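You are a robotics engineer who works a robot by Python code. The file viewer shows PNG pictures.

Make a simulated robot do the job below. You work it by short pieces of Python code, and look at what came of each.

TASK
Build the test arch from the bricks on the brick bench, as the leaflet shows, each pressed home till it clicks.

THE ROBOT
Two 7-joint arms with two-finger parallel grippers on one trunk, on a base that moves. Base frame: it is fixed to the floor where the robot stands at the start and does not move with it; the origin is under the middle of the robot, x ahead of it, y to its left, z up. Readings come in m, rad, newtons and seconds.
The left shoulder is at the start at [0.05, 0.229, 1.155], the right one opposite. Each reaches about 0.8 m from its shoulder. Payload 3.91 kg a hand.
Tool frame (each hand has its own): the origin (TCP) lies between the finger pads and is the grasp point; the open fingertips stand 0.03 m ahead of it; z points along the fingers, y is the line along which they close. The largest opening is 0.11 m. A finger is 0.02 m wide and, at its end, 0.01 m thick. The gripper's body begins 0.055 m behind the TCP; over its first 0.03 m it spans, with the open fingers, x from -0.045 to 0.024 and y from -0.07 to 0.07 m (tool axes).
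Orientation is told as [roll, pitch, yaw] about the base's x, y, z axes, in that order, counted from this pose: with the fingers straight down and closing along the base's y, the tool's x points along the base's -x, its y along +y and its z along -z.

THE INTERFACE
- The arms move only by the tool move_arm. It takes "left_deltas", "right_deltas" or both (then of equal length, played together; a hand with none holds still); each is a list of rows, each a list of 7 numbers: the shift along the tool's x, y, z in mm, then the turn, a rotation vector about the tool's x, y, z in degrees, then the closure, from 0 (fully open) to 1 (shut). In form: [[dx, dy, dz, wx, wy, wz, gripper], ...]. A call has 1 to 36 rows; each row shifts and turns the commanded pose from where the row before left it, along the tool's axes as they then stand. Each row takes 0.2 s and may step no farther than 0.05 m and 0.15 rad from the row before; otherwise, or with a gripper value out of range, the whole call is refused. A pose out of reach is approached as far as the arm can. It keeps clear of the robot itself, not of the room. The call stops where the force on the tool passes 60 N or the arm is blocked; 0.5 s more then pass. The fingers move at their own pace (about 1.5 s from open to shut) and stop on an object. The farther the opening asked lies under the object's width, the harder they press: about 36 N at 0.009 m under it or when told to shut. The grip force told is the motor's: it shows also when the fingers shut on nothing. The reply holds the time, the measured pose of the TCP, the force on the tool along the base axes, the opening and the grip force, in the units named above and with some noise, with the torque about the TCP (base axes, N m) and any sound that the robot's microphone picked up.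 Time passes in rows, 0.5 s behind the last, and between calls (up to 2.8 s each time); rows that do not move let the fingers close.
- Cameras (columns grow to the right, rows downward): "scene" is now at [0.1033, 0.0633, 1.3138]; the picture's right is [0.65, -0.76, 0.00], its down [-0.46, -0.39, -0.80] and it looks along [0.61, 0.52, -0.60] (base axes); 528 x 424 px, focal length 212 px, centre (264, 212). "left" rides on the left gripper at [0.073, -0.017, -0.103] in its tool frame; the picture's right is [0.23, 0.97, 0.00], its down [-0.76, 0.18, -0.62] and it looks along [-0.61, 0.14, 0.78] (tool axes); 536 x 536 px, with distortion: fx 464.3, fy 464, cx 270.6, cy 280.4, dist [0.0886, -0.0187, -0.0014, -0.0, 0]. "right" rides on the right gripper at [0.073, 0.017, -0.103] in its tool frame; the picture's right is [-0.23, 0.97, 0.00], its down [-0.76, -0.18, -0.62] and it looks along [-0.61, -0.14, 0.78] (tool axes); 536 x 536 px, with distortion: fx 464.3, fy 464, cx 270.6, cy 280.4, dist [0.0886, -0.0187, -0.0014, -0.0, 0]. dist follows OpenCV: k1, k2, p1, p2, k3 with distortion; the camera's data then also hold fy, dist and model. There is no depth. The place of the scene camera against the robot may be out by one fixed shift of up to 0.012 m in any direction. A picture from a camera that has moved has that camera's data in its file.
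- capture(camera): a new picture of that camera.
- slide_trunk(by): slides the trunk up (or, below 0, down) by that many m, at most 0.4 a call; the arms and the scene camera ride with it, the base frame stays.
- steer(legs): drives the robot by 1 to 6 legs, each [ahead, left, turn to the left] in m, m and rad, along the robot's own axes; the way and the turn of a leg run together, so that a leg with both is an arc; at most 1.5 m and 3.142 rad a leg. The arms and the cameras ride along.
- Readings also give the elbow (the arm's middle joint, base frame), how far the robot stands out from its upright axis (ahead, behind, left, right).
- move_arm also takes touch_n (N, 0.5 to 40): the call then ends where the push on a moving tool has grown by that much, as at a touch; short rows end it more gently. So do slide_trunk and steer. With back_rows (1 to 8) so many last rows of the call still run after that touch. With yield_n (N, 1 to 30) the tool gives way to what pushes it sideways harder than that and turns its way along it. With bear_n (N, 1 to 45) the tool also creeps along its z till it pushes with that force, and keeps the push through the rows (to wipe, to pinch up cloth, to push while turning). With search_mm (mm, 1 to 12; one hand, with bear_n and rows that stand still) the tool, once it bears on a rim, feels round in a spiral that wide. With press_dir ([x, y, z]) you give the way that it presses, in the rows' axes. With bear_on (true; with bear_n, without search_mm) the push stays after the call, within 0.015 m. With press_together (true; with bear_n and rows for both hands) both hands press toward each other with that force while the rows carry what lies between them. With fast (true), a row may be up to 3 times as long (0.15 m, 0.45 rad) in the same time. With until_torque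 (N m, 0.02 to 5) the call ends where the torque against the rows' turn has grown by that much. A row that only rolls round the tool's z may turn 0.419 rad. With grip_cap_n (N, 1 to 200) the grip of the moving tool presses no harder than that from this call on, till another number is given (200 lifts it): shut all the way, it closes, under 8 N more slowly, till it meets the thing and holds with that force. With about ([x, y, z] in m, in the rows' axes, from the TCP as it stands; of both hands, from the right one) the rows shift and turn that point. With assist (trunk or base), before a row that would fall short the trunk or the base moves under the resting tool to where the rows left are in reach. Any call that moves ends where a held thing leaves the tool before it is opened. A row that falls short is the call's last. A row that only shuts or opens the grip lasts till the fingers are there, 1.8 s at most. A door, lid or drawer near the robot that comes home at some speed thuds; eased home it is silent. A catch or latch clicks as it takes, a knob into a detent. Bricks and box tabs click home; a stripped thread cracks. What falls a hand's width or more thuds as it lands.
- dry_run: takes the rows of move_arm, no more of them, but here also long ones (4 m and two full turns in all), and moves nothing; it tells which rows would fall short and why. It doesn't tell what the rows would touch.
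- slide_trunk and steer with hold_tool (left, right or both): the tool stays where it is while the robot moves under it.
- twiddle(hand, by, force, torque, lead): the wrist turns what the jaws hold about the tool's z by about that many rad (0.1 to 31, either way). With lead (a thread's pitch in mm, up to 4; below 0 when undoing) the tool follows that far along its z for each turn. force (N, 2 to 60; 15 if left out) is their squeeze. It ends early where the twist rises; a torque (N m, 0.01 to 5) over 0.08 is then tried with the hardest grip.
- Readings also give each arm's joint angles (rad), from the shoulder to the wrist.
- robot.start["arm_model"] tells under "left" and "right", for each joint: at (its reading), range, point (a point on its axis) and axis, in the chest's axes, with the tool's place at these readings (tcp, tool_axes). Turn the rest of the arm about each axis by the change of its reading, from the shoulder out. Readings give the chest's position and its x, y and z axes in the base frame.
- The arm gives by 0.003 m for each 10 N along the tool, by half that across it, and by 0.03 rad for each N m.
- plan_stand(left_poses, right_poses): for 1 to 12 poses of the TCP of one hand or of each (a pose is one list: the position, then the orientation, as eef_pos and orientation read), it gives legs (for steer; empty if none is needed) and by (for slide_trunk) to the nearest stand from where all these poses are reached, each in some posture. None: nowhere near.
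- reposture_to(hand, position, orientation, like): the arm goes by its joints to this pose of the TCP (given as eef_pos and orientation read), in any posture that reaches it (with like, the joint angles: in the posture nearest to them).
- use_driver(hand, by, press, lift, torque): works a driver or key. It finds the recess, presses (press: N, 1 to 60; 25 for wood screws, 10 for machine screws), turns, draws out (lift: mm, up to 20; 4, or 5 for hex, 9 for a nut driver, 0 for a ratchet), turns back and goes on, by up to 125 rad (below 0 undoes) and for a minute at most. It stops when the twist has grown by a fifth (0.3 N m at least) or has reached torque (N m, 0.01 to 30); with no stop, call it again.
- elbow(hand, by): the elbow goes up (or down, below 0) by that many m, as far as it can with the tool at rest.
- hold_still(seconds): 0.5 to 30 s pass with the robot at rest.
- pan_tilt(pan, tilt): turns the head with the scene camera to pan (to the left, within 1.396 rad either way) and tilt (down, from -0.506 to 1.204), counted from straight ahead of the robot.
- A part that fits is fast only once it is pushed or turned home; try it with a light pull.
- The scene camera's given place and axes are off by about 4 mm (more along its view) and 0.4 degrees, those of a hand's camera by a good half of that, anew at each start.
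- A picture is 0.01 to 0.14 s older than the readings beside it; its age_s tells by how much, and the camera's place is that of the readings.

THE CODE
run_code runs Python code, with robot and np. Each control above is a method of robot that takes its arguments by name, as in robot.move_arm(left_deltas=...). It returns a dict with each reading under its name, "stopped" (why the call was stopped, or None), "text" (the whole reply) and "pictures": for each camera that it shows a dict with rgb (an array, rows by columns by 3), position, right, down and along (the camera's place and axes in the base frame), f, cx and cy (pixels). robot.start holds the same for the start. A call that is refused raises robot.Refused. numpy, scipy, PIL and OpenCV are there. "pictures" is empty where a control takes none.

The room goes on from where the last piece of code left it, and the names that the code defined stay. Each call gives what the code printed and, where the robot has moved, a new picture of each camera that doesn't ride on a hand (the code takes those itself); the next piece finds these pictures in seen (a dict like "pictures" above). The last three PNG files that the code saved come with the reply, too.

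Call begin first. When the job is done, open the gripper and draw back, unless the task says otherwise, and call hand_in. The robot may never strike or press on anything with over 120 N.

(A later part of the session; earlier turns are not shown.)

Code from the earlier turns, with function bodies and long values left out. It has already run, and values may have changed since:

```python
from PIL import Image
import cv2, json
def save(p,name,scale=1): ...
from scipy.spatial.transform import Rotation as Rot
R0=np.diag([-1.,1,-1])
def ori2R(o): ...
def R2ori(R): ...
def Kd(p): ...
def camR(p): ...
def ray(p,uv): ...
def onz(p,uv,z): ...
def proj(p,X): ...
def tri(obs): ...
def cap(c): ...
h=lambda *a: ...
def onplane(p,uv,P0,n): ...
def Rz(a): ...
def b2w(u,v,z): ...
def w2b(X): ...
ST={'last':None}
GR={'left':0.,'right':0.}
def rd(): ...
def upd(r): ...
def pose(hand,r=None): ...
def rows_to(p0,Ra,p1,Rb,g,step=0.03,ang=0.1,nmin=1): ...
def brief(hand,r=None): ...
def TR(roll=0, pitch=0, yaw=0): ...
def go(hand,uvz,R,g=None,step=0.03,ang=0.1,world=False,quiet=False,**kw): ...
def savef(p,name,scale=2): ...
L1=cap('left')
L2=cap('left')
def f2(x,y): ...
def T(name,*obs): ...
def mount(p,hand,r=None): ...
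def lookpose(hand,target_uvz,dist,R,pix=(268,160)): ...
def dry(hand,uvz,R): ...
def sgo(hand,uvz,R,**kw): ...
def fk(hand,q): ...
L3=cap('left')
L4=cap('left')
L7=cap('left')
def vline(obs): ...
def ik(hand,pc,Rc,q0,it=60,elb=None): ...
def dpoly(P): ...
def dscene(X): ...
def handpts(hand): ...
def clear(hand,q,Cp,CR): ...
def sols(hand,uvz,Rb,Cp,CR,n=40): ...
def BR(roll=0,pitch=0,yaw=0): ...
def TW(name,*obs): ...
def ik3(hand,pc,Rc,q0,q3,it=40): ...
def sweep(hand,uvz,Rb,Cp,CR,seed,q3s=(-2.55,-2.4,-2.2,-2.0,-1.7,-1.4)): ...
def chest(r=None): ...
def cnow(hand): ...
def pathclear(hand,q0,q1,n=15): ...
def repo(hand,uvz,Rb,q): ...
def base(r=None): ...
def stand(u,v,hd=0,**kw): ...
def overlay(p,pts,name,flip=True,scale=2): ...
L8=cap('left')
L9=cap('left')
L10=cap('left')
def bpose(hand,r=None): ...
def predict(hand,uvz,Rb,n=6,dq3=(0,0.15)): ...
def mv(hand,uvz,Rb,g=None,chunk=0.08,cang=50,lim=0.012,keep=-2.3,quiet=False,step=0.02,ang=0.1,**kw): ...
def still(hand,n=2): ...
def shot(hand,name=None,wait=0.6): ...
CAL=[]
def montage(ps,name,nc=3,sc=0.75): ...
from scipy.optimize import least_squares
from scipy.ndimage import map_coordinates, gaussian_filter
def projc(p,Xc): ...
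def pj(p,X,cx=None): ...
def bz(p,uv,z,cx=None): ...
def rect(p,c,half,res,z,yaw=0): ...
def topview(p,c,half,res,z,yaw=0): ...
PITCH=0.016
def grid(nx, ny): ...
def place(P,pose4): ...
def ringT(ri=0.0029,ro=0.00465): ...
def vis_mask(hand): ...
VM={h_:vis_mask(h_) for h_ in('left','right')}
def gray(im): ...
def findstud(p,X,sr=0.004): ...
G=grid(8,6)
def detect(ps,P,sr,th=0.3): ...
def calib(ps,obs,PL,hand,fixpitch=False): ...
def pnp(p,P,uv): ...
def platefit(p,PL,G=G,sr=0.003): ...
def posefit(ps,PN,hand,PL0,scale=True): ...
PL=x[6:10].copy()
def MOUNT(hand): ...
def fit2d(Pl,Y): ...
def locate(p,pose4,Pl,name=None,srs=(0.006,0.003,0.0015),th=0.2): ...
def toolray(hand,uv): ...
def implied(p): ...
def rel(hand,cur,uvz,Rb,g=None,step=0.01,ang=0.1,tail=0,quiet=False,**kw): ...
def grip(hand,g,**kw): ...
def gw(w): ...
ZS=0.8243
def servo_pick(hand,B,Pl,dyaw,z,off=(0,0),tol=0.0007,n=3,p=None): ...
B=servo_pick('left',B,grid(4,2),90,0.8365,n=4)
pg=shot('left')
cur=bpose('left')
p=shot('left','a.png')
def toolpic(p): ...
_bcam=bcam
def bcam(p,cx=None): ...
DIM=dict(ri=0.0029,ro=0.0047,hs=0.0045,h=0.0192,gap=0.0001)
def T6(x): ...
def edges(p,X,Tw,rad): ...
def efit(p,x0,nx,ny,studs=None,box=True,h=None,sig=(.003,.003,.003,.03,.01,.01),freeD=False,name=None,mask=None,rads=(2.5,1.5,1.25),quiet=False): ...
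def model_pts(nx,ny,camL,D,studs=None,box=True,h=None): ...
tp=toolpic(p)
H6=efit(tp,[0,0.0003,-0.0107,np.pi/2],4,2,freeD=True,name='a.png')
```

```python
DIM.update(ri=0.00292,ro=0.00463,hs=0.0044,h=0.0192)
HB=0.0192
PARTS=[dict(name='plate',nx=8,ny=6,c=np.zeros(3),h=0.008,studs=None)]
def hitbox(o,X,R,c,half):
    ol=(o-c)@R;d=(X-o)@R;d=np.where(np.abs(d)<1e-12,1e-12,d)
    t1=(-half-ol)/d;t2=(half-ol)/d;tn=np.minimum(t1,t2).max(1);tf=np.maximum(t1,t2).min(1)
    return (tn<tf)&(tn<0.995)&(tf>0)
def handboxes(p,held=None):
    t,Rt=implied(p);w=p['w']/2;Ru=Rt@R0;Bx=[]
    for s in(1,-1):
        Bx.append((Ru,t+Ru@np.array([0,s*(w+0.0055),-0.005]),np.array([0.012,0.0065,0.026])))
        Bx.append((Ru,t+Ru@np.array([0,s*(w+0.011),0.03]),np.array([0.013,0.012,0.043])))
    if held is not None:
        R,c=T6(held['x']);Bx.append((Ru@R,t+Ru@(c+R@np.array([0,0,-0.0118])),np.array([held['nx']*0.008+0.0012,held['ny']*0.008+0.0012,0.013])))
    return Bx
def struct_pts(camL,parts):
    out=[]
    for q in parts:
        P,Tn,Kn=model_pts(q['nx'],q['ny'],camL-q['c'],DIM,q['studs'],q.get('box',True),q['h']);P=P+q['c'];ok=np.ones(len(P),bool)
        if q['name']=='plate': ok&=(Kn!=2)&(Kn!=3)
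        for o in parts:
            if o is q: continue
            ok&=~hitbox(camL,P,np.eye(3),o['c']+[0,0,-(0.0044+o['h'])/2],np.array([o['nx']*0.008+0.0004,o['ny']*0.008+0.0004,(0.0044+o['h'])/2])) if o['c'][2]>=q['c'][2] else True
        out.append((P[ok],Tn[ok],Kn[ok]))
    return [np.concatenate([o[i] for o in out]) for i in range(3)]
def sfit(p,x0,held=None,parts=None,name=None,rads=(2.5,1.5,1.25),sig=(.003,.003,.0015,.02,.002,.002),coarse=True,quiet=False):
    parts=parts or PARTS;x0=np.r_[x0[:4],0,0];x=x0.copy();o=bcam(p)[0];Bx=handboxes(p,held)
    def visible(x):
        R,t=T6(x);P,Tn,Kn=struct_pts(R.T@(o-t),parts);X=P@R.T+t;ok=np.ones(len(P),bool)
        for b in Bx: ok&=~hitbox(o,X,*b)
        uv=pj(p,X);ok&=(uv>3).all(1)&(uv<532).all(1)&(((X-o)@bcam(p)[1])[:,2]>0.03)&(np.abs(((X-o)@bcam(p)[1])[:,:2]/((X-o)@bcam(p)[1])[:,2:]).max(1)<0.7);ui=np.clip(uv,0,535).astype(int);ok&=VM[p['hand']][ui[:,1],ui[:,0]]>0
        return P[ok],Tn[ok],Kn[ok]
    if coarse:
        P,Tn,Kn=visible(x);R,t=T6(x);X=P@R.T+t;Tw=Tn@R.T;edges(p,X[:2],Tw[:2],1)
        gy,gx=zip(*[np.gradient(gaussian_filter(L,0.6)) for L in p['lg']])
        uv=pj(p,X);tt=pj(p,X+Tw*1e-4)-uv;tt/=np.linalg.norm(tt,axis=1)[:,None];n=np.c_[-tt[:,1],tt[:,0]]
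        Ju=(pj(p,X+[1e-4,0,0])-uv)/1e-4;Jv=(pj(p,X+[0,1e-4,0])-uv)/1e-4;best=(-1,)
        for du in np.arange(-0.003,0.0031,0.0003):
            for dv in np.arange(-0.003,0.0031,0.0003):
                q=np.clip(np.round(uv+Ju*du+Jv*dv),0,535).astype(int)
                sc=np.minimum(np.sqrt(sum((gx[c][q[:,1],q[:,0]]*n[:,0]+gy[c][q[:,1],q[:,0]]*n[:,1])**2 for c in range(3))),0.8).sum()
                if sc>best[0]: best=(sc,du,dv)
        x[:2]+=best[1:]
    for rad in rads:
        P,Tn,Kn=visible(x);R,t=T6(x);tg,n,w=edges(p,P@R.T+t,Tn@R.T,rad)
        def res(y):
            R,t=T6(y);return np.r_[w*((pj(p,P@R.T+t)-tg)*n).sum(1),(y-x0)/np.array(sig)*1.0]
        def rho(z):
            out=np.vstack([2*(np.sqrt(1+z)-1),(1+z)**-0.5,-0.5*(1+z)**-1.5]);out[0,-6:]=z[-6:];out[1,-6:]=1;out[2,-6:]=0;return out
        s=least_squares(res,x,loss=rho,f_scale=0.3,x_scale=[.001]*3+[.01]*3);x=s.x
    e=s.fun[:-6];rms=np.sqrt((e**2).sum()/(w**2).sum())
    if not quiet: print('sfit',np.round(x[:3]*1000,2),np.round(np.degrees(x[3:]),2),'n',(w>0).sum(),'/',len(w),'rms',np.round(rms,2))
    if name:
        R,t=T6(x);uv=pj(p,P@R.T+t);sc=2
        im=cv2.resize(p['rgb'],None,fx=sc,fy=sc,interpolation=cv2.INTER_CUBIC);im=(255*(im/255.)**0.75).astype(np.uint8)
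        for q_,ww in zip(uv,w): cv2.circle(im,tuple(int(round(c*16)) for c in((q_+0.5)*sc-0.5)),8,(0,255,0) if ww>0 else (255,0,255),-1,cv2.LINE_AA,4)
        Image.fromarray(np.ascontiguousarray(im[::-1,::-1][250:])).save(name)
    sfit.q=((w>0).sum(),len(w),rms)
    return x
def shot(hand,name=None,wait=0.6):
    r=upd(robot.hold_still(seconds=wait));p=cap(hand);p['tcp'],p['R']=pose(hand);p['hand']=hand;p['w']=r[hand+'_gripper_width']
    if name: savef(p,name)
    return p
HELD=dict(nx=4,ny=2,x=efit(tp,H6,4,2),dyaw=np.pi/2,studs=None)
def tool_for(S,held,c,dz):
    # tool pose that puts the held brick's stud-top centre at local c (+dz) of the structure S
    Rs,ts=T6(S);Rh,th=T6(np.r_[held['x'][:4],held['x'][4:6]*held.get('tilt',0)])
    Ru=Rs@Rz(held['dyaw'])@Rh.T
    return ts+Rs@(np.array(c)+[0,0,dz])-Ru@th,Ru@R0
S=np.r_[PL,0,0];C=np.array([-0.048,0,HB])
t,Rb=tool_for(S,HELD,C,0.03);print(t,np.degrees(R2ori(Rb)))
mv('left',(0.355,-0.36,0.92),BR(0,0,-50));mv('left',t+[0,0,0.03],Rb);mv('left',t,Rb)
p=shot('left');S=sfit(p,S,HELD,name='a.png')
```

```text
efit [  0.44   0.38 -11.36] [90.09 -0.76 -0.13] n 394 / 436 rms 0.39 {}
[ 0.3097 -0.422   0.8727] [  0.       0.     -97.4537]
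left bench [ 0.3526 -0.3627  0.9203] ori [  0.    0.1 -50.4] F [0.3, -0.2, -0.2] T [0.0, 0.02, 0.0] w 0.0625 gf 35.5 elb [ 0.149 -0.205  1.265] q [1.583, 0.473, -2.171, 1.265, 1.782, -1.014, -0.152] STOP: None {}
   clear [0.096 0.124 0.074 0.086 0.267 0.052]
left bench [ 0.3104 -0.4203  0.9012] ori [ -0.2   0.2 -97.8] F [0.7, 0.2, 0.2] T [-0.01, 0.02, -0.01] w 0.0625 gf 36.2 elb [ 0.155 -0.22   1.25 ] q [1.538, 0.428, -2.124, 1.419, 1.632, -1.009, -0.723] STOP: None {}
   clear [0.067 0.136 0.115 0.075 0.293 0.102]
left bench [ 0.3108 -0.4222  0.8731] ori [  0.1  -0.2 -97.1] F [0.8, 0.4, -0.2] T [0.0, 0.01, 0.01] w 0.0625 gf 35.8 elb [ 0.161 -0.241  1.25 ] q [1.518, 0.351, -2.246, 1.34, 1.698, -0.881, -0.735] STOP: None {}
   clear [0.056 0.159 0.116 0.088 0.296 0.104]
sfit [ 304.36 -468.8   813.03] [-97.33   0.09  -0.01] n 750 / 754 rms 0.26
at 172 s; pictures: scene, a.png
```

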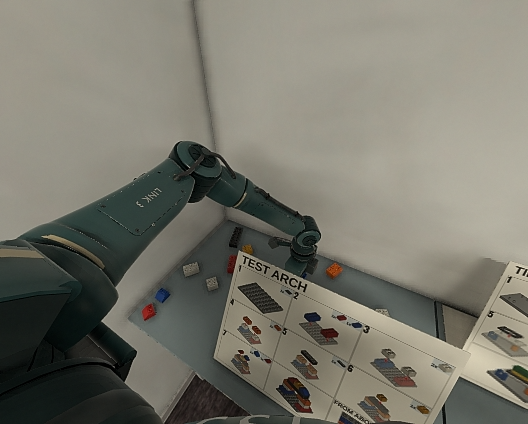

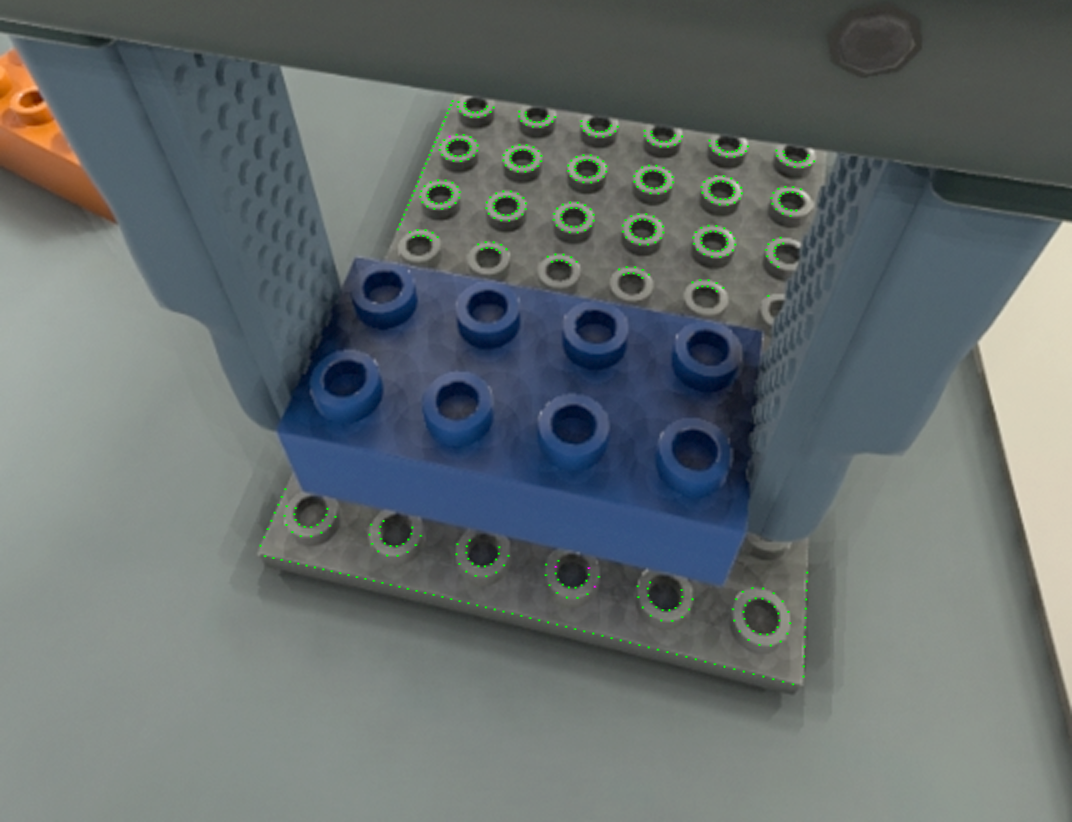

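```python
for pp in (tp,toolpic(p)):
    efit(pp,np.r_[H6[:4]],4,2,sig=(.003,.003,.003,.03,.0001,.0001),freeD=True)
    x_=efit(pp,np.r_[H6[:4]],4,2,sig=(.003,.003,.003,.03,.0001,.0001))
    efit(pp,np.r_[H6[:4]],4,2,sig=(.003,.003,.003,.03,.0001,.0001),box=False)
HELD['x']=x_
def brick_err(p,S,held,c):
    t,Rt=implied(p);Ru=Rt@R0;Rs,ts=T6(S);Rh,th=T6(np.r_[held['x'][:4],held['x'][4:6]*held.get('tilt',0)])
    Rr=Rs.T@Ru@Rh@Rz(-held['dyaw']);top=Rs.T@(t+Ru@th-ts)
    bot=top+Rr@np.array([0,0,-0.0236])
    return bot-(np.array(c)+[0,0,-0.0236]),Rot.from_matrix(Rr).as_rotvec(degrees=True)
def servo(hand,c,dz,n=5,tol=0.00025,atol=0.25,name=None,touch=4):
    global S
    for i in range(n+1):
        p=shot(hand);S=sfit(p,S,HELD,name=name,quiet=True)
        e,ea=brick_err(p,S,HELD,c);print('  brick err',np.round(e*1000,2),np.round(ea,2),'fit',np.round(sfit.q,2),'S',np.round(S[:3]*1000,1),round(np.degrees(S[3]),2))
        if (np.abs(e[:2]).max()<tol and abs(e[2]-dz)<0.001 and abs(ea[2])<atol and np.abs(ea[:2]).max()<0.35) or i==n: break
        if sfit.q[2]>0.6 or sfit.q[0]<60: raise RuntimeError('poor fit')
        t,Rb=tool_for(S,HELD,c,dz);r=rel(hand,implied(p),t,Rb,step=0.004,quiet=True,touch_n=touch)
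        if r['stopped']: brief(hand);raise RuntimeError('touch')
    return p
p=servo('left',C,0.014,n=1);p=servo('left',C,0.0075,name='a.png');brief('left');print(cnow('left'))
```

```text
efit [  0.31   0.37 -11.13] [90.04 -0.   -0.  ] n 390 / 436 rms 0.37 {'ri': np.float64(2.93), 'ro': np.float64(4.63), 'hs': np.float64(4.43), 'h': np.float64(18.27)}
efit [  0.54   0.4  -11.43] [89.98 -0.   -0.  ] n 390 / 436 rms 0.49 {}
efit [ -0.02   0.28 -10.61] [90.04 -0.    0.  ] n 249 / 256 rms 0.3 {}
efit [  0.36   0.35 -11.23] [90. -0.  0.] n 398 / 436 rms 0.43 {'ri': np.float64(2.93), 'ro': np.float64(4.66), 'hs': np.float64(4.08), 'h': np.float64(19.04)}
efit [  0.35   0.35 -11.15] [89.99 -0.   -0.  ] n 388 / 436 rms 0.46 {}
efit [  0.     0.3  -10.69] [90. -0.  0.] n 243 / 256 rms 0.27 {}
  brick err [ 0.62  1.49 30.52] [ 0.17 -0.23  0.14] fit [740.   744.     0.27] S [ 304.3 -468.8  813. ] -97.32
  brick err [ 0.84 -1.04 15.15] [-0.19  0.17  0.12] fit [535.   572.     0.24] S [ 305.2 -469.5  812.1] -97.41
  brick err [ 0.72 -1.   15.2 ] [-0.18  0.18  0.14] fit [535.   571.     0.24] S [ 305.2 -469.5  812.2] -97.41
  brick err [0.77 0.74 8.13] [ 0.09 -0.3  -0.32] fit [520.   540.     0.34] S [ 302.8 -469.9  812.9] -97.39
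  brick err [-0.98 -0.33  7.3 ] [-0.23  0.11  0.13] fit [559.  566.    0.3] S [ 303.8 -470.   812.2] -97.27
  brick err [0.06 0.38 8.13] [ 0.2  -0.01  0.11] fit [546.   556.     0.33] S [ 303.2 -469.9  812.5] -97.34
  brick err [-0.78 -0.15  7.29] [0.05 0.07 0.04] fit [564.   572.     0.28] S [ 302.7 -469.3  812. ] -97.3
  brick err [ 0.56 -0.28  7.27] [0.14 0.03 0.08] fit [547.   561.     0.35] S [ 303.8 -470.   812.4] -97.27
left bench [ 0.3093 -0.4235  0.8506] ori [  0.2   0.1 -97.3] F [0.3, -0.8, 0.5] T [0.03, 0.0, -0.03] w 0.0625 gf 36.0 elb [ 0.156 -0.236  1.22 ] q [1.428, 0.363, -2.162, 1.3, 1.604, -0.916, -0.728] STOP: None {}
[[0.036  0.1556 0.1188]
 [0.0978 0.2969 0.1057]]
at 182 s; pictures: scene, a.png
```

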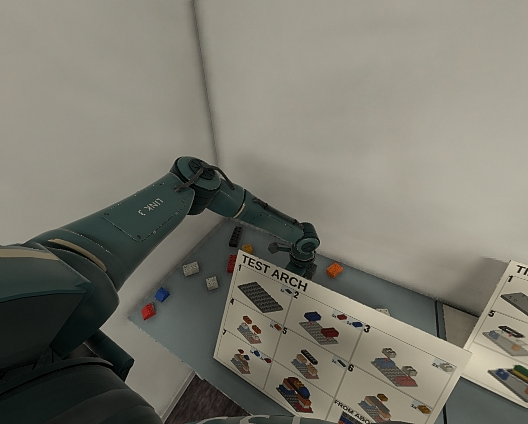

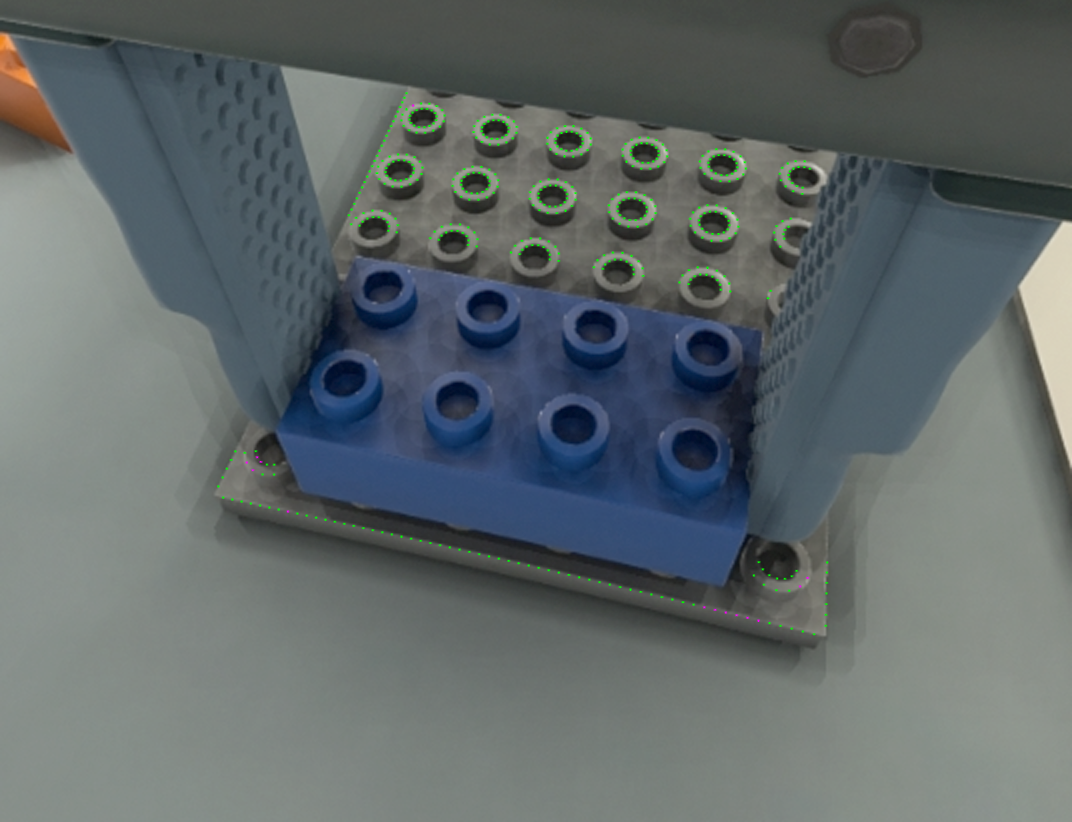

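```python
HELD['x'][:3]=[0.0002,0.00032,-0.0109]
def down(hand,mm,dx=0,dy=0,stepmm=0.5,**kw):
    n=max(1,int(round(abs(mm)/stepmm)));g=GR[hand]
    rows=[[0,0,mm/n,0,0,0,g] for i in range(n)];rows[0][0]=dx;rows[0][1]=dy
    r=upd(robot.move_arm(**{hand+'_deltas':rows},**kw));brief(hand);extra(r);return r
def extra(r):
    for l in r['text'].split('\n'):
        if not any(l.startswith(k) for k in('clock','left','right','trunk','robot x','stands','chest','head','stops so')): print('   >>',l)
def look(hand,c,name='a.png'):
    global S
    p=shot(hand);S=sfit(p,S,HELD,name=name,quiet=True);e,ea=brick_err(p,S,HELD,c)
    print('  brick err',np.round(e*1000,2),np.round(ea,2),'fit',np.round(sfit.q,2),'S',np.round(S[:3]*1000,1),round(np.degrees(S[3]),2),'F',ST['last'][hand+'_contact_force']);return p,e,ea
p,e,ea=look('left',C)
r=down('left',8,dx=0.6*e[0]*1000,dy=-0.6*e[1]*1000,touch_n=4)
p,e,ea=look('left',C)
```

```text
brick err [ 0.35 -0.29  7.47] [0.15 0.03 0.11] fit [546.   559.     0.34] S [ 303.8 -470.   812.5] -97.29 F [-0.5, -0.6, 0.2]
left bench [ 0.3098 -0.423   0.8454] ori [  0.2   0.1 -97.3] F [0.8, -0.4, 0.1] T [0.03, 0.01, -0.05] w 0.0625 gf 35.5 elb [ 0.156 -0.237  1.217] q [1.414, 0.36, -2.157, 1.285, 1.6, -0.915, -0.735] STOP: stopped in row 15 (left hand): the force on the tool changed by as much as was asked; the commanded pose now lies on the row's line, as far along as the tool got {}
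   >> stopped in row 15 (left hand): the force on the tool changed by as much as was asked; the commanded pose now lies on the row's line, as far along as the tool got
  brick err [0.18 0.06 3.03] [0.14 0.09 0.  ] fit [492.   500.     0.23] S [ 303.3 -469.6  813. ] -97.23 F [-0.6, 0.4, 0.4]
at 186 s; pictures: scene, a.png
```

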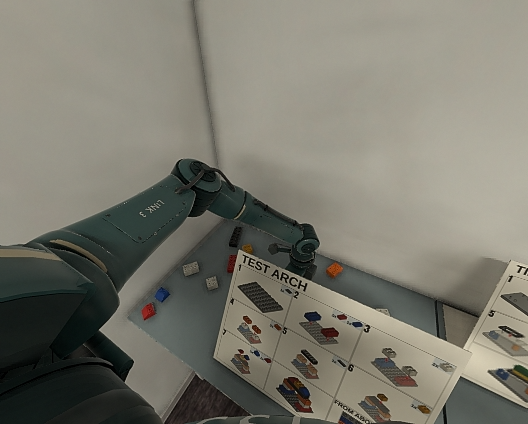

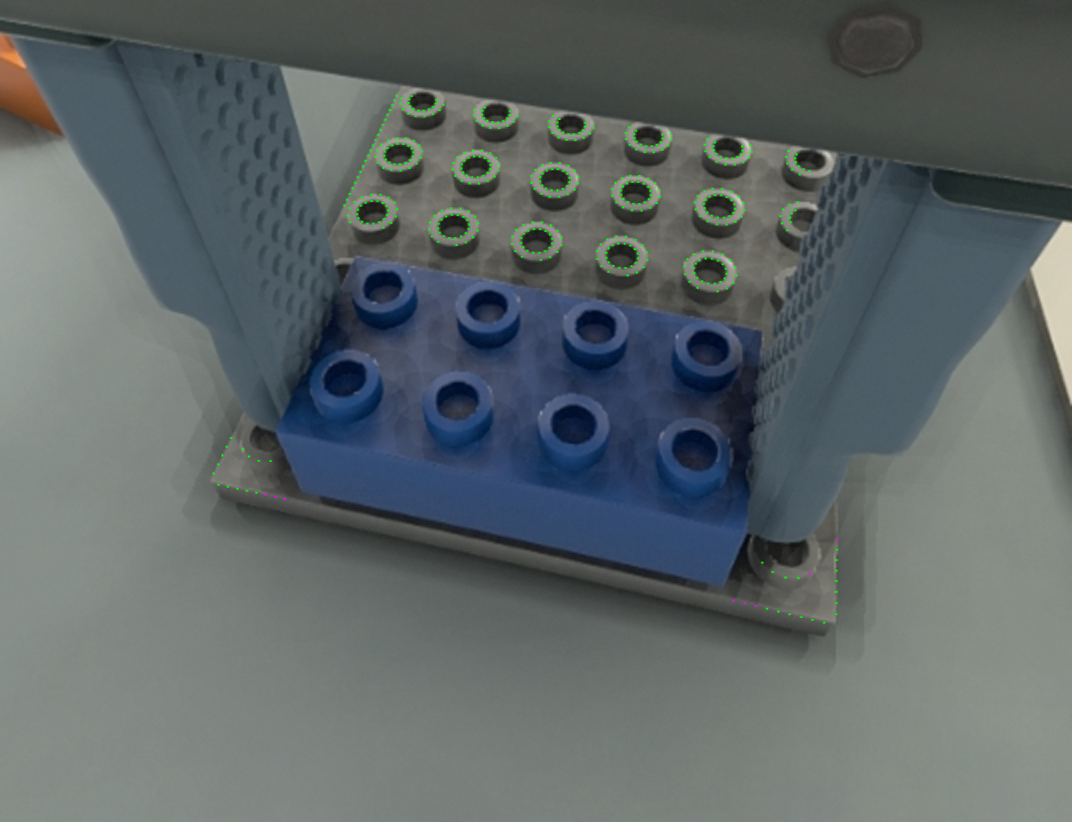

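```python
def press(hand,f,n=8,**kw):
    r=upd(robot.move_arm(**{hand+'_deltas':[[0,0,0,0,0,0,GR[hand]]]*n},bear_n=f,**kw));brief(hand);extra(r);return r
r=press('left',25)
p,e,ea=look('left',C)
efit(toolpic(p),HELD['x'],4,2,box=False)
```

```text
left bench [ 0.3118 -0.4218  0.8429] ori [  0.1   0.1 -97.3] F [-4.6, 0.3, 24.7] T [-0.03, 0.37, -0.02] w 0.0625 gf 36.4 elb [ 0.154 -0.242  1.214] q [1.396, 0.353, -2.147, 1.255, 1.604, -0.916, -0.756] STOP: None {'heard': 'click'}
   >> heard: click
  brick err [ 0.21  0.07 -0.32] [0.14 0.06 0.07] fit [439.   447.     0.23] S [ 305.3 -471.   811.7] -97.24 F [-5.9, 1.5, 25.8]
efit [  0.06   0.29 -10.76] [89.96 -0.51  0.01] n 250 / 256 rms 0.26 {}
at 189 s; pictures: scene, a.png
```

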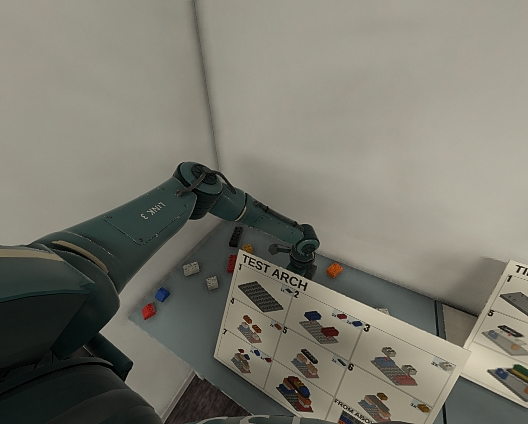

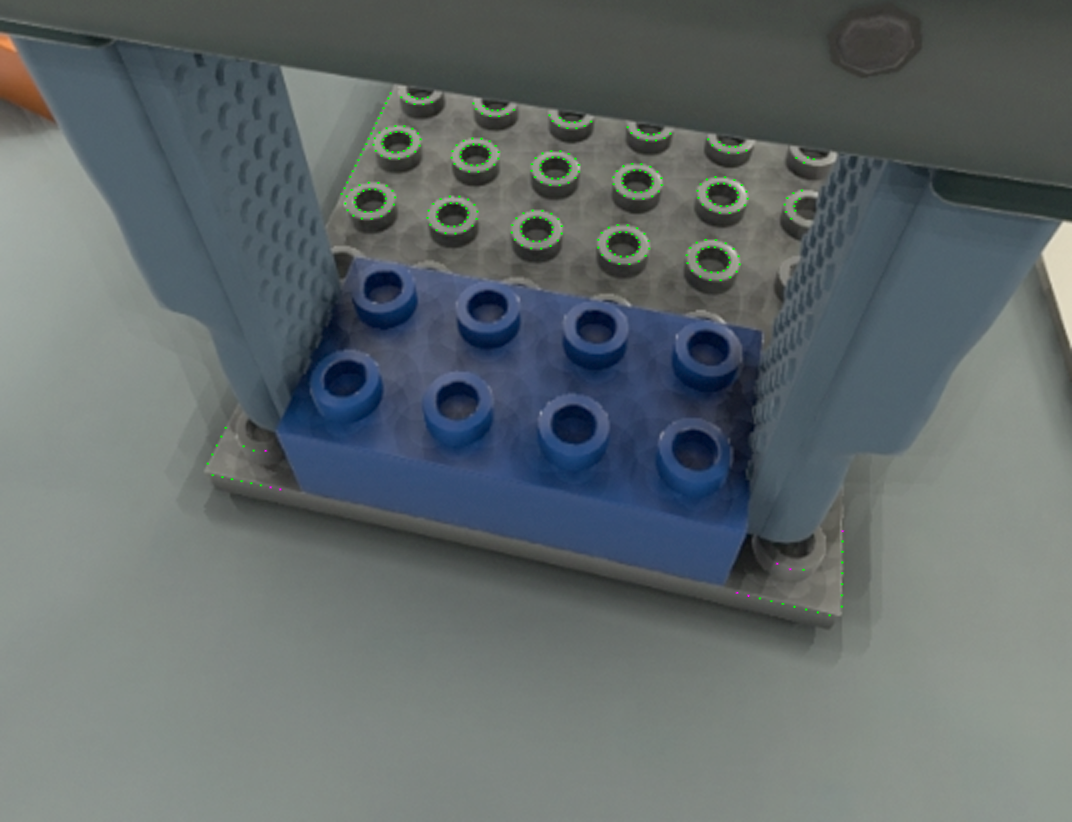

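```python
def unload(hand):
    for i in range(5):
        r=upd(robot.hold_still(seconds=0.5));F=r[hand+'_contact_force'][2];print('  Fz',F)
        if F<3.5: break
        mm=min(5,(F-1.5)*0.2)
        upd(robot.move_arm(**{hand+'_deltas':[[0,0,-mm/2,0,0,0,GR[hand]]]*2}))
def release(hand,w,up=0.04):
    unload(hand);r=grip(hand,gw(w));extra(r)
    cur=bpose(hand);r=rel(hand,cur,cur[0]+[0,0,up],cur[1],step=0.005);extra(r)
def addpart(name,nx,ny,c,studs=None,box=True):
    PARTS.append(dict(name=name,nx=nx,ny=ny,c=np.array(c,float),h=HB,studs=studs,box=box))
def checkpart(p,q,name=None):
    R,t=T6(S);x0=np.r_[t+R@q['c'],S[3]]
    x=efit(p,x0,q['nx'],q['ny'],q['studs'],box=False,quiet=True,name=name);print(q['name'],'offset mm',np.round(R.T@(x[:3]-x0[:3])*1000,2),'deg',np.round(np.degrees(x[3:]-S[3:]),2))
release('left',0.08,0.06)
p=shot('left');addpart('blue',2,4,C);S=sfit(p,S,None,name='a.png');checkpart(p,PARTS[-1])
```

```text
Fz 24.5
  Fz 15.6
  Fz 9.7
  Fz 5.9
  Fz 6.0
left bench [ 0.3123 -0.4227  0.8429] ori [  0.1   0.  -97.2] F [-0.3, 0.0, -0.4] T [0.01, -0.01, -0.01] w 0.0804 gf 0.2 elb [ 0.155 -0.238  1.216] q [1.398, 0.358, -2.143, 1.269, 1.593, -0.92, -0.742] STOP: None {}
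left bench [ 0.3089 -0.4219  0.9018] ori [  0.2   0.  -97.2] F [0.0, 0.0, 0.4] T [-0.01, 0.01, 0.01] w 0.0804 gf 0.0 elb [ 0.154 -0.218  1.251] q [1.517, 0.431, -2.105, 1.422, 1.602, -1.012, -0.696] STOP: None {}
sfit [ 304.31 -470.08  812.14] [-97.21   0.08  -0.09] n 1769 / 1838 rms 0.27
blue offset mm [-0.04  0.   -0.03] deg [0.07 0.03 0.2 ]
at 199 s; pictures: scene, a.png
```

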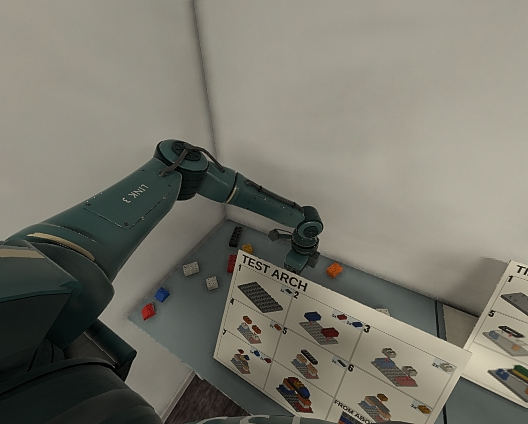

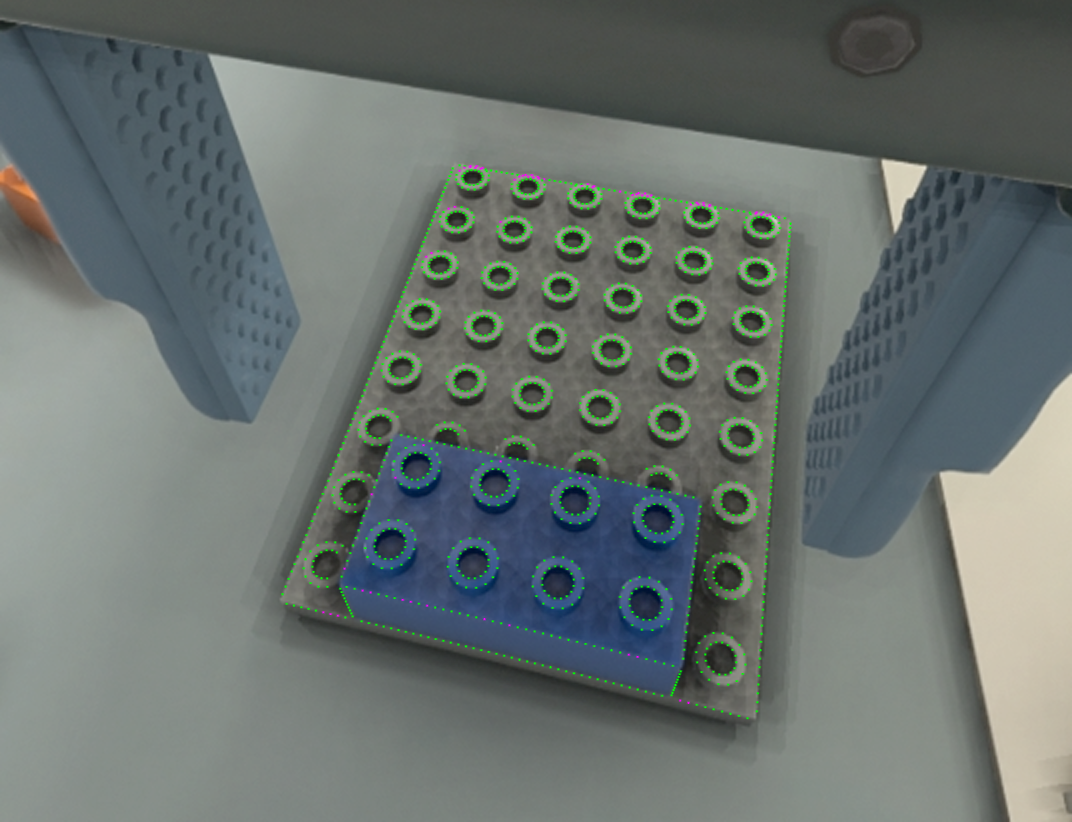

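```python
for q_ in (L1,L2,L3,L4,L7,L8,L9,L10): q_['hand']='left'
def guess(p,a,b,z=ZS):
    A=bz(p,f2(*a),z);Bq=bz(p,f2(*b),z);return A,np.degrees(np.arctan2(*(Bq-A)[1::-1]))
print('red',guess(L1,(456,659),(440,587)),bz(L1,f2(461,621),ZS))
print('white22',guess(L1,(377,800),(405,781)),bz(L1,f2(383,779),ZS))
print('yellow',guess(L1,(507,526),(529,513)),bz(L1,f2(511,511),ZS))
print('black',guess(L1,(402,498),(397,402)),bz(L1,f2(412,448),ZS))
print('orange1',guess(L10,(402,532),(431,486)),bz(L10,f2(428,514),ZS))
print('orange2',guess(L10,(558,773),(545,709)),bz(L10,f2(567,738),ZS))
print('whiteR',guess(L10,(719,694),(746,682)),bz(L10,f2(724,674),ZS))
mv('left',(0.31,-0.33,0.93),BR(0,0,-85));mv('left',(0.285,-0.205,0.91),BR(0,0,-70))
p=shot('left','a.png')
```

```text
red (array([ 0.262 , -0.1971,  0.8243]), np.float64(27.01625238952911)) [ 0.2854 -0.1935  0.8243]
white22 (array([ 0.1787, -0.1786,  0.8243]), np.float64(-42.1858098464656)) [ 0.1895 -0.1782  0.8243]
yellow (array([ 0.354 , -0.204 ,  0.8243]), np.float64(-42.292639489828915)) [ 0.3653 -0.2038  0.8243]
black (array([ 0.3606, -0.1345,  0.8243]), np.float64(19.704363118263977)) [ 0.3998 -0.1291  0.8243]
orange1 (array([ 0.4218, -0.499 ,  0.8243]), np.float64(-24.56678253844868)) [ 0.4334 -0.5127  0.8243]
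orange2 (array([ 0.2923, -0.5915,  0.8243]), np.float64(13.710248299056829)) [ 0.3095 -0.5954  0.8243]
whiteR (array([ 0.3345, -0.6716,  0.8243]), np.float64(-63.98626447949657)) [ 0.345  -0.6746  0.8243]
left bench [ 0.309  -0.3292  0.9291] ori [ -0.2   0.1 -85.2] F [-1.4, 0.2, 0.1] T [0.0, -0.02, -0.03] w 0.0804 gf 0.1 elb [ 0.129 -0.164  1.29 ] q [1.669, 0.621, -2.26, 1.506, 1.717, -0.953, -0.675] STOP: None {}
   clear [0.08  0.082 0.118 0.063 0.206 0.104]
left bench [ 0.2863 -0.2054  0.9084] ori [  0.1  -0.1 -70.3] F [0.2, 0.0, 0.3] T [0.01, -0.02, 0.04] w 0.0804 gf 0.1 elb [ 0.063 -0.094  1.267] q [1.583, 0.932, -2.187, 1.499, 1.628, -0.965, -0.679] STOP: None {}
   clear [0.094 0.011 0.142 0.081 0.091 0.121]
at 206 s; pictures: scene, a.png
```

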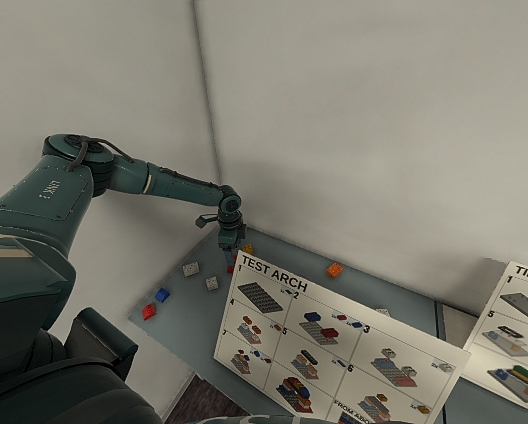

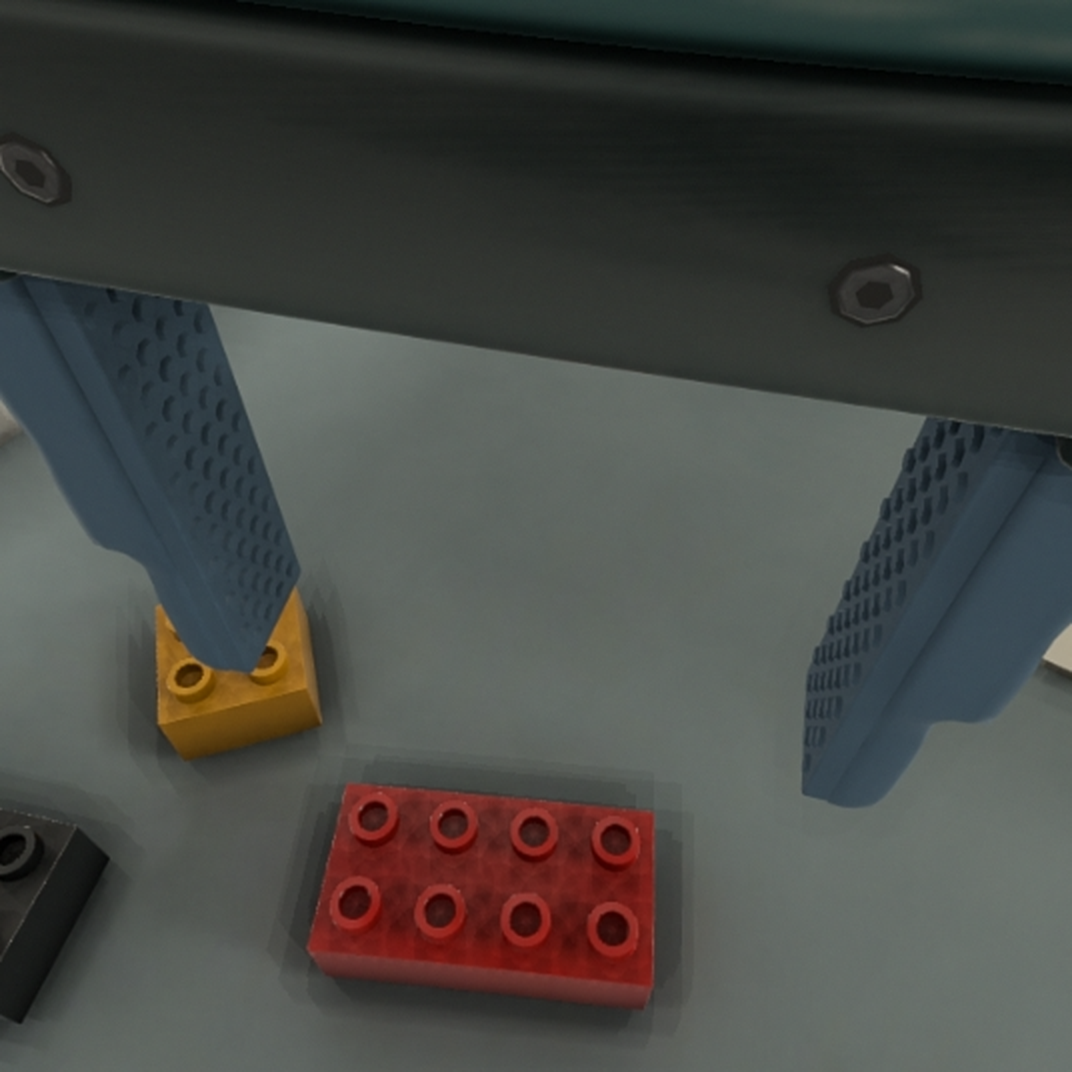

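```python
def lift_elbow(hand,q3=-2.48):
    Cp,CR=chest();q=np.array(ST['last'][hand+'_joint angles']);t,R,pts,_=fk(hand,q)
    q2=ik3(hand,t,R,q,q3)
    if q2 is None: print('no elbow solution');return
    dz=fk(hand,q2)[2][3][2]-pts[3][2]
    if dz>0.004: upd(robot.elbow(hand=hand,by=float(dz)))
    print('  elbow',ST['last'][hand+'_joint angles'],np.round(cnow(hand).ravel(),3))
B=locate(p,[0.2854,-0.1935,ZS,np.radians(-63)],grid(2,4))
lift_elbow('left')
def descend(hand,B,Pl,w,z=0.8365,off=(0,0),zs=(0.866,)):
    Rb=BR(0,0,np.degrees(B[3]));tg=B[:3]+Rz(B[3])@np.r_[off,0]
    for zz in zs:
        mv(hand,(tg[0],tg[1],zz),Rb,g=gw(w),keep=None)
        B=servo_pick(hand,B,Pl,0,zz-0.003,off=off,n=1)
    c,ok=predict(hand,(tg[0],tg[1],z),Rb);print('pred',ok,np.round(c.ravel(),3))
    if c.min()<0.008: raise RuntimeError('tight')
    B=servo_pick(hand,B,Pl,0,z,off=off,n=3,tol=0.0012);print(np.round(cnow(hand).ravel(),3))
    return B
B=descend('left',B,grid(2,4),0.078)
p=shot('left','a.png')
```

```text
located [ 288.6 -191.2  824.3] yaw -63.04 n 8 scale 0.9986 err mm 0.04 ncc [0.65 0.73 0.71 0.68 0.64 0.69 0.68 0.64]
  elbow [1.719, 0.855, -2.417, 1.497, 1.763, -0.85, -0.691] [0.095 0.025 0.141 0.082 0.092 0.119]
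left bench [ 0.2867 -0.1902  0.8648] ori [ -0.2  -0.1 -63.2] F [-0.1, 0.4, 0.8] T [-0.01, 0.0, 0.02] w 0.0774 gf 0.0 elb [ 0.075 -0.107  1.249] q [1.499, 0.878, -2.229, 1.375, 1.681, -0.866, -0.63] STOP: None {}
   clear [0.103 0.021 0.139 0.113 0.083 0.116]
located [ 287.4 -191.1  824.3] yaw -62.97 n 8 scale 1.0038 err mm 0.14 ncc [0.57 0.68 0.67 0.63 0.52 0.57 0.54 0.54]
  err [ 1.  -0.8 -1.4] [-0.05 -0.02  0.23]
pred True [0.105 0.02  0.138 0.116 0.082 0.116]
located [ 287.8 -191.9  824.3] yaw -62.94 n 8 scale 0.9962 err mm 0.14 ncc [0.58 0.7  0.67 0.65 0.52 0.59 0.57 0.56]
  err [ -0.9   0.  -25.7] [-0.03 -0.02  0.22]
located [ 286.9 -190.2  824.3] yaw -62.92 n 8 scale 0.9933 err mm 0.2 ncc [0.58 0.65 0.61 0.48 0.49 0.52 0.53 0.53]
  err [ 1.  -0.4  1.2] [-0.06 -0.1  -0.28]
located [ 287.5 -191.4  824.3] yaw -62.88 n 8 scale 1.0001 err mm 0.07 ncc [0.58 0.66 0.61 0.52 0.48 0.53 0.52 0.53]
  err [ 0.8  0.1 -0.6] [-0.04 -0.1  -0.24]
[0.107 0.026 0.139 0.125 0.084 0.116]
at 215 s; pictures: scene, a.png
```

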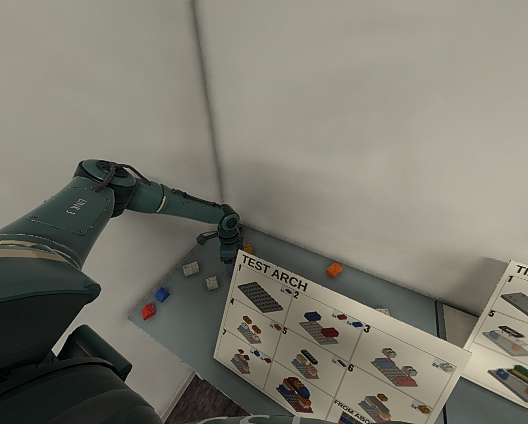

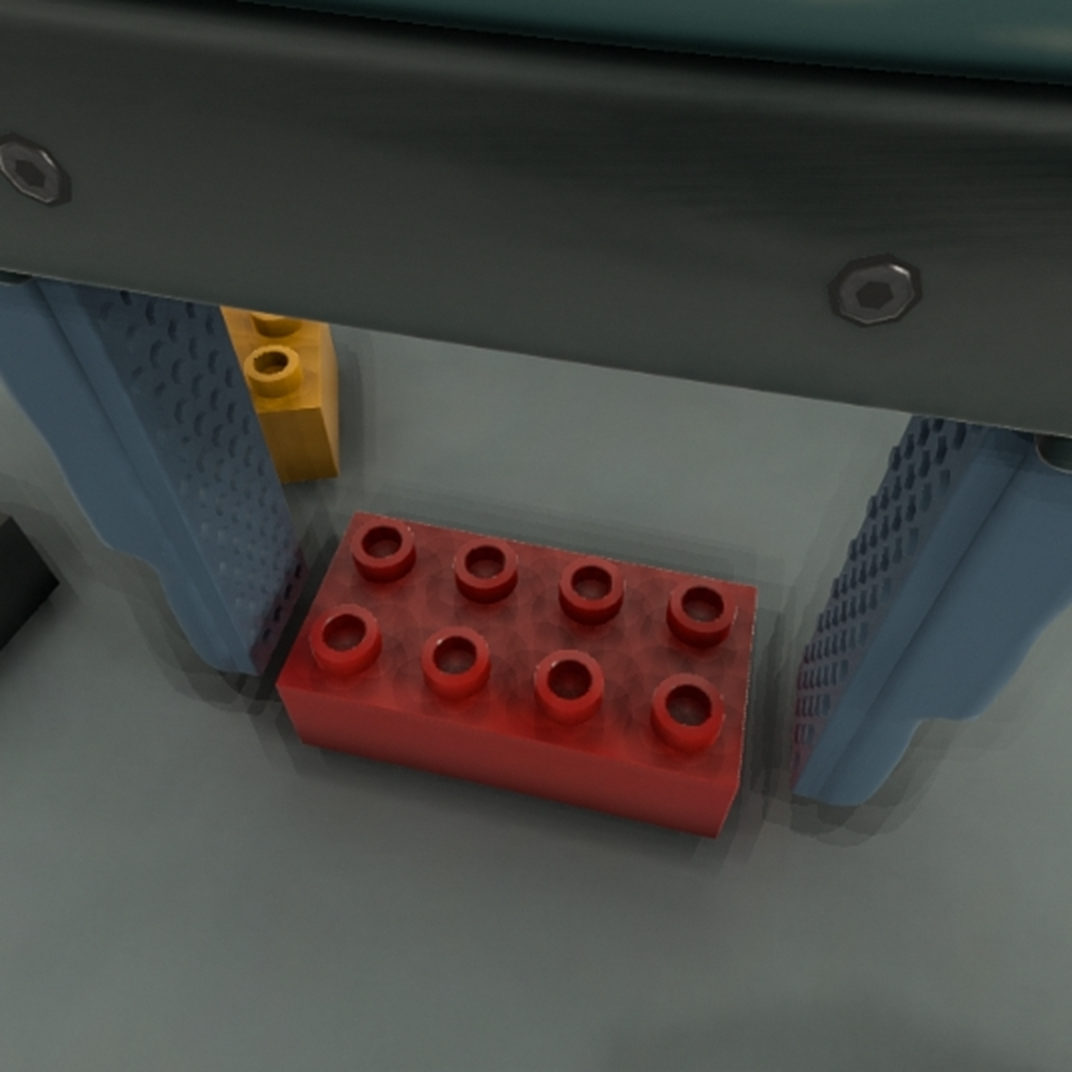

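```python
def inhand(p,nx,ny,studs=None,box=True,x0=(0,0.0003,-0.0115,0),name='b.png'):
    tp=toolpic(p);Pl=grid(nx,ny) if studs is None else studs
    h=locate(tp,x0,Pl,srs=(0.003,0.0015))
    sg=(.003,.003,.0015,.005,.0001,.0001);h[3]=0
    a=efit(tp,h,nx,ny,studs,box=False,sig=sg,name=None if box else name)
    if not box: return a
    b=efit(tp,a,nx,ny,studs,box=True,sig=sg,name=name)
    return (a+b)/2
def take(hand,nx,ny,studs=None,box=True,lift=(0,0,0.045),x0=(0,0.0003,-0.0115,0)):
    global HELD
    r=grip(hand,1.0);cur=bpose(hand);r=rel(hand,cur,cur[0]+lift,cur[1],step=0.006);extra(r)
    p=shot(hand);HELD=dict(nx=nx,ny=ny,x=inhand(p,nx,ny,studs,box,x0),dyaw=0,studs=studs,box=box);return p
p=take('left',2,4,lift=(0,-0.01,0.045))
C=np.array([0.048,0,HB]);t,Rb=tool_for(S,HELD,C,0.03)
mv('left',(0.305,-0.33,0.92),BR(0,0,-85));mv('left',t+[0,0,0.045],Rb);lift_elbow('left');mv('left',t,Rb)
p,e,ea=look('left',C)
```

```text
left bench [ 0.287  -0.1933  0.8377] ori [ -0.1   0.1 -63.1] F [-0.5, 0.1, 0.2] T [0.01, -0.01, -0.03] w 0.0626 gf 36.2 elb [ 0.075 -0.107  1.222] q [1.368, 0.862, -2.115, 1.304, 1.628, -0.866, -0.644] STOP: None {}
left bench [ 0.2865 -0.2013  0.8849] ori [ -0.1   0.1 -63.1] F [0.6, 1.1, 0.0] T [0.02, 0.03, 0.0] w 0.0626 gf 36.2 elb [ 0.064 -0.096  1.246] q [1.473, 0.925, -2.098, 1.442, 1.59, -0.967, -0.576] STOP: None {}
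located [ -0.7   0.1 -11.5] yaw 0.02 n 8 scale 0.9885 err mm 0.34 ncc [0.51 0.65 0.62 0.53 0.4  0.49 0.47 0.44]
efit [  0.05   0.27 -12.75] [ 0.01  0.   -0.  ] n 237 / 256 rms 0.35 {}
efit [  0.8    0.45 -13.79] [-0.  0. -0.] n 403 / 436 rms 0.48 {}
left bench [ 0.3049 -0.331   0.9209] ori [  0.2  -0.2 -85.1] F [0.9, -0.3, 0.6] T [0.04, 0.01, 0.02] w 0.0626 gf 35.7 elb [ 0.118 -0.157  1.274] q [1.607, 0.661, -2.173, 1.529, 1.632, -0.99, -0.644] STOP: None {}
   clear [0.071 0.073 0.124 0.063 0.207 0.11 ]
left bench [ 0.2977 -0.516   0.9169] ori [  0.1  -0.3 -97.6] F [0.1, 0.4, -0.4] T [0.03, -0.02, 0.01] w 0.0626 gf 36.1 elb [ 0.176 -0.293  1.267] q [1.59, 0.176, -2.175, 1.367, 1.731, -0.983, -0.565] STOP: None {}
   clear [0.065 0.212 0.128 0.057 0.389 0.115]
  elbow [1.759, 0.031, -2.466, 1.374, 2.066, -0.771, -0.66] [0.064 0.25  0.129 0.057 0.389 0.116]
left bench [ 0.2984 -0.5199  0.8699] ori [  0.1  -0.1 -97.3] F [0.2, -1.0, 0.3] T [-0.05, 0.03, -0.03] w 0.0626 gf 36.1 elb [ 0.173 -0.328  1.256] q [1.55, 0.063, -2.344, 1.246, 1.845, -0.834, -0.609] STOP: None {}
   clear [0.053 0.244 0.129 0.079 0.392 0.116]
  brick err [ 2.23 -0.67 25.69] [ 0.2  -0.23 -0.05] fit [523.   528.     0.23] S [ 305.6 -470.2  811.8] -97.22 F [-0.1, 0.0, -0.4]
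at 232 s; pictures: scene, b.png, a.png
```

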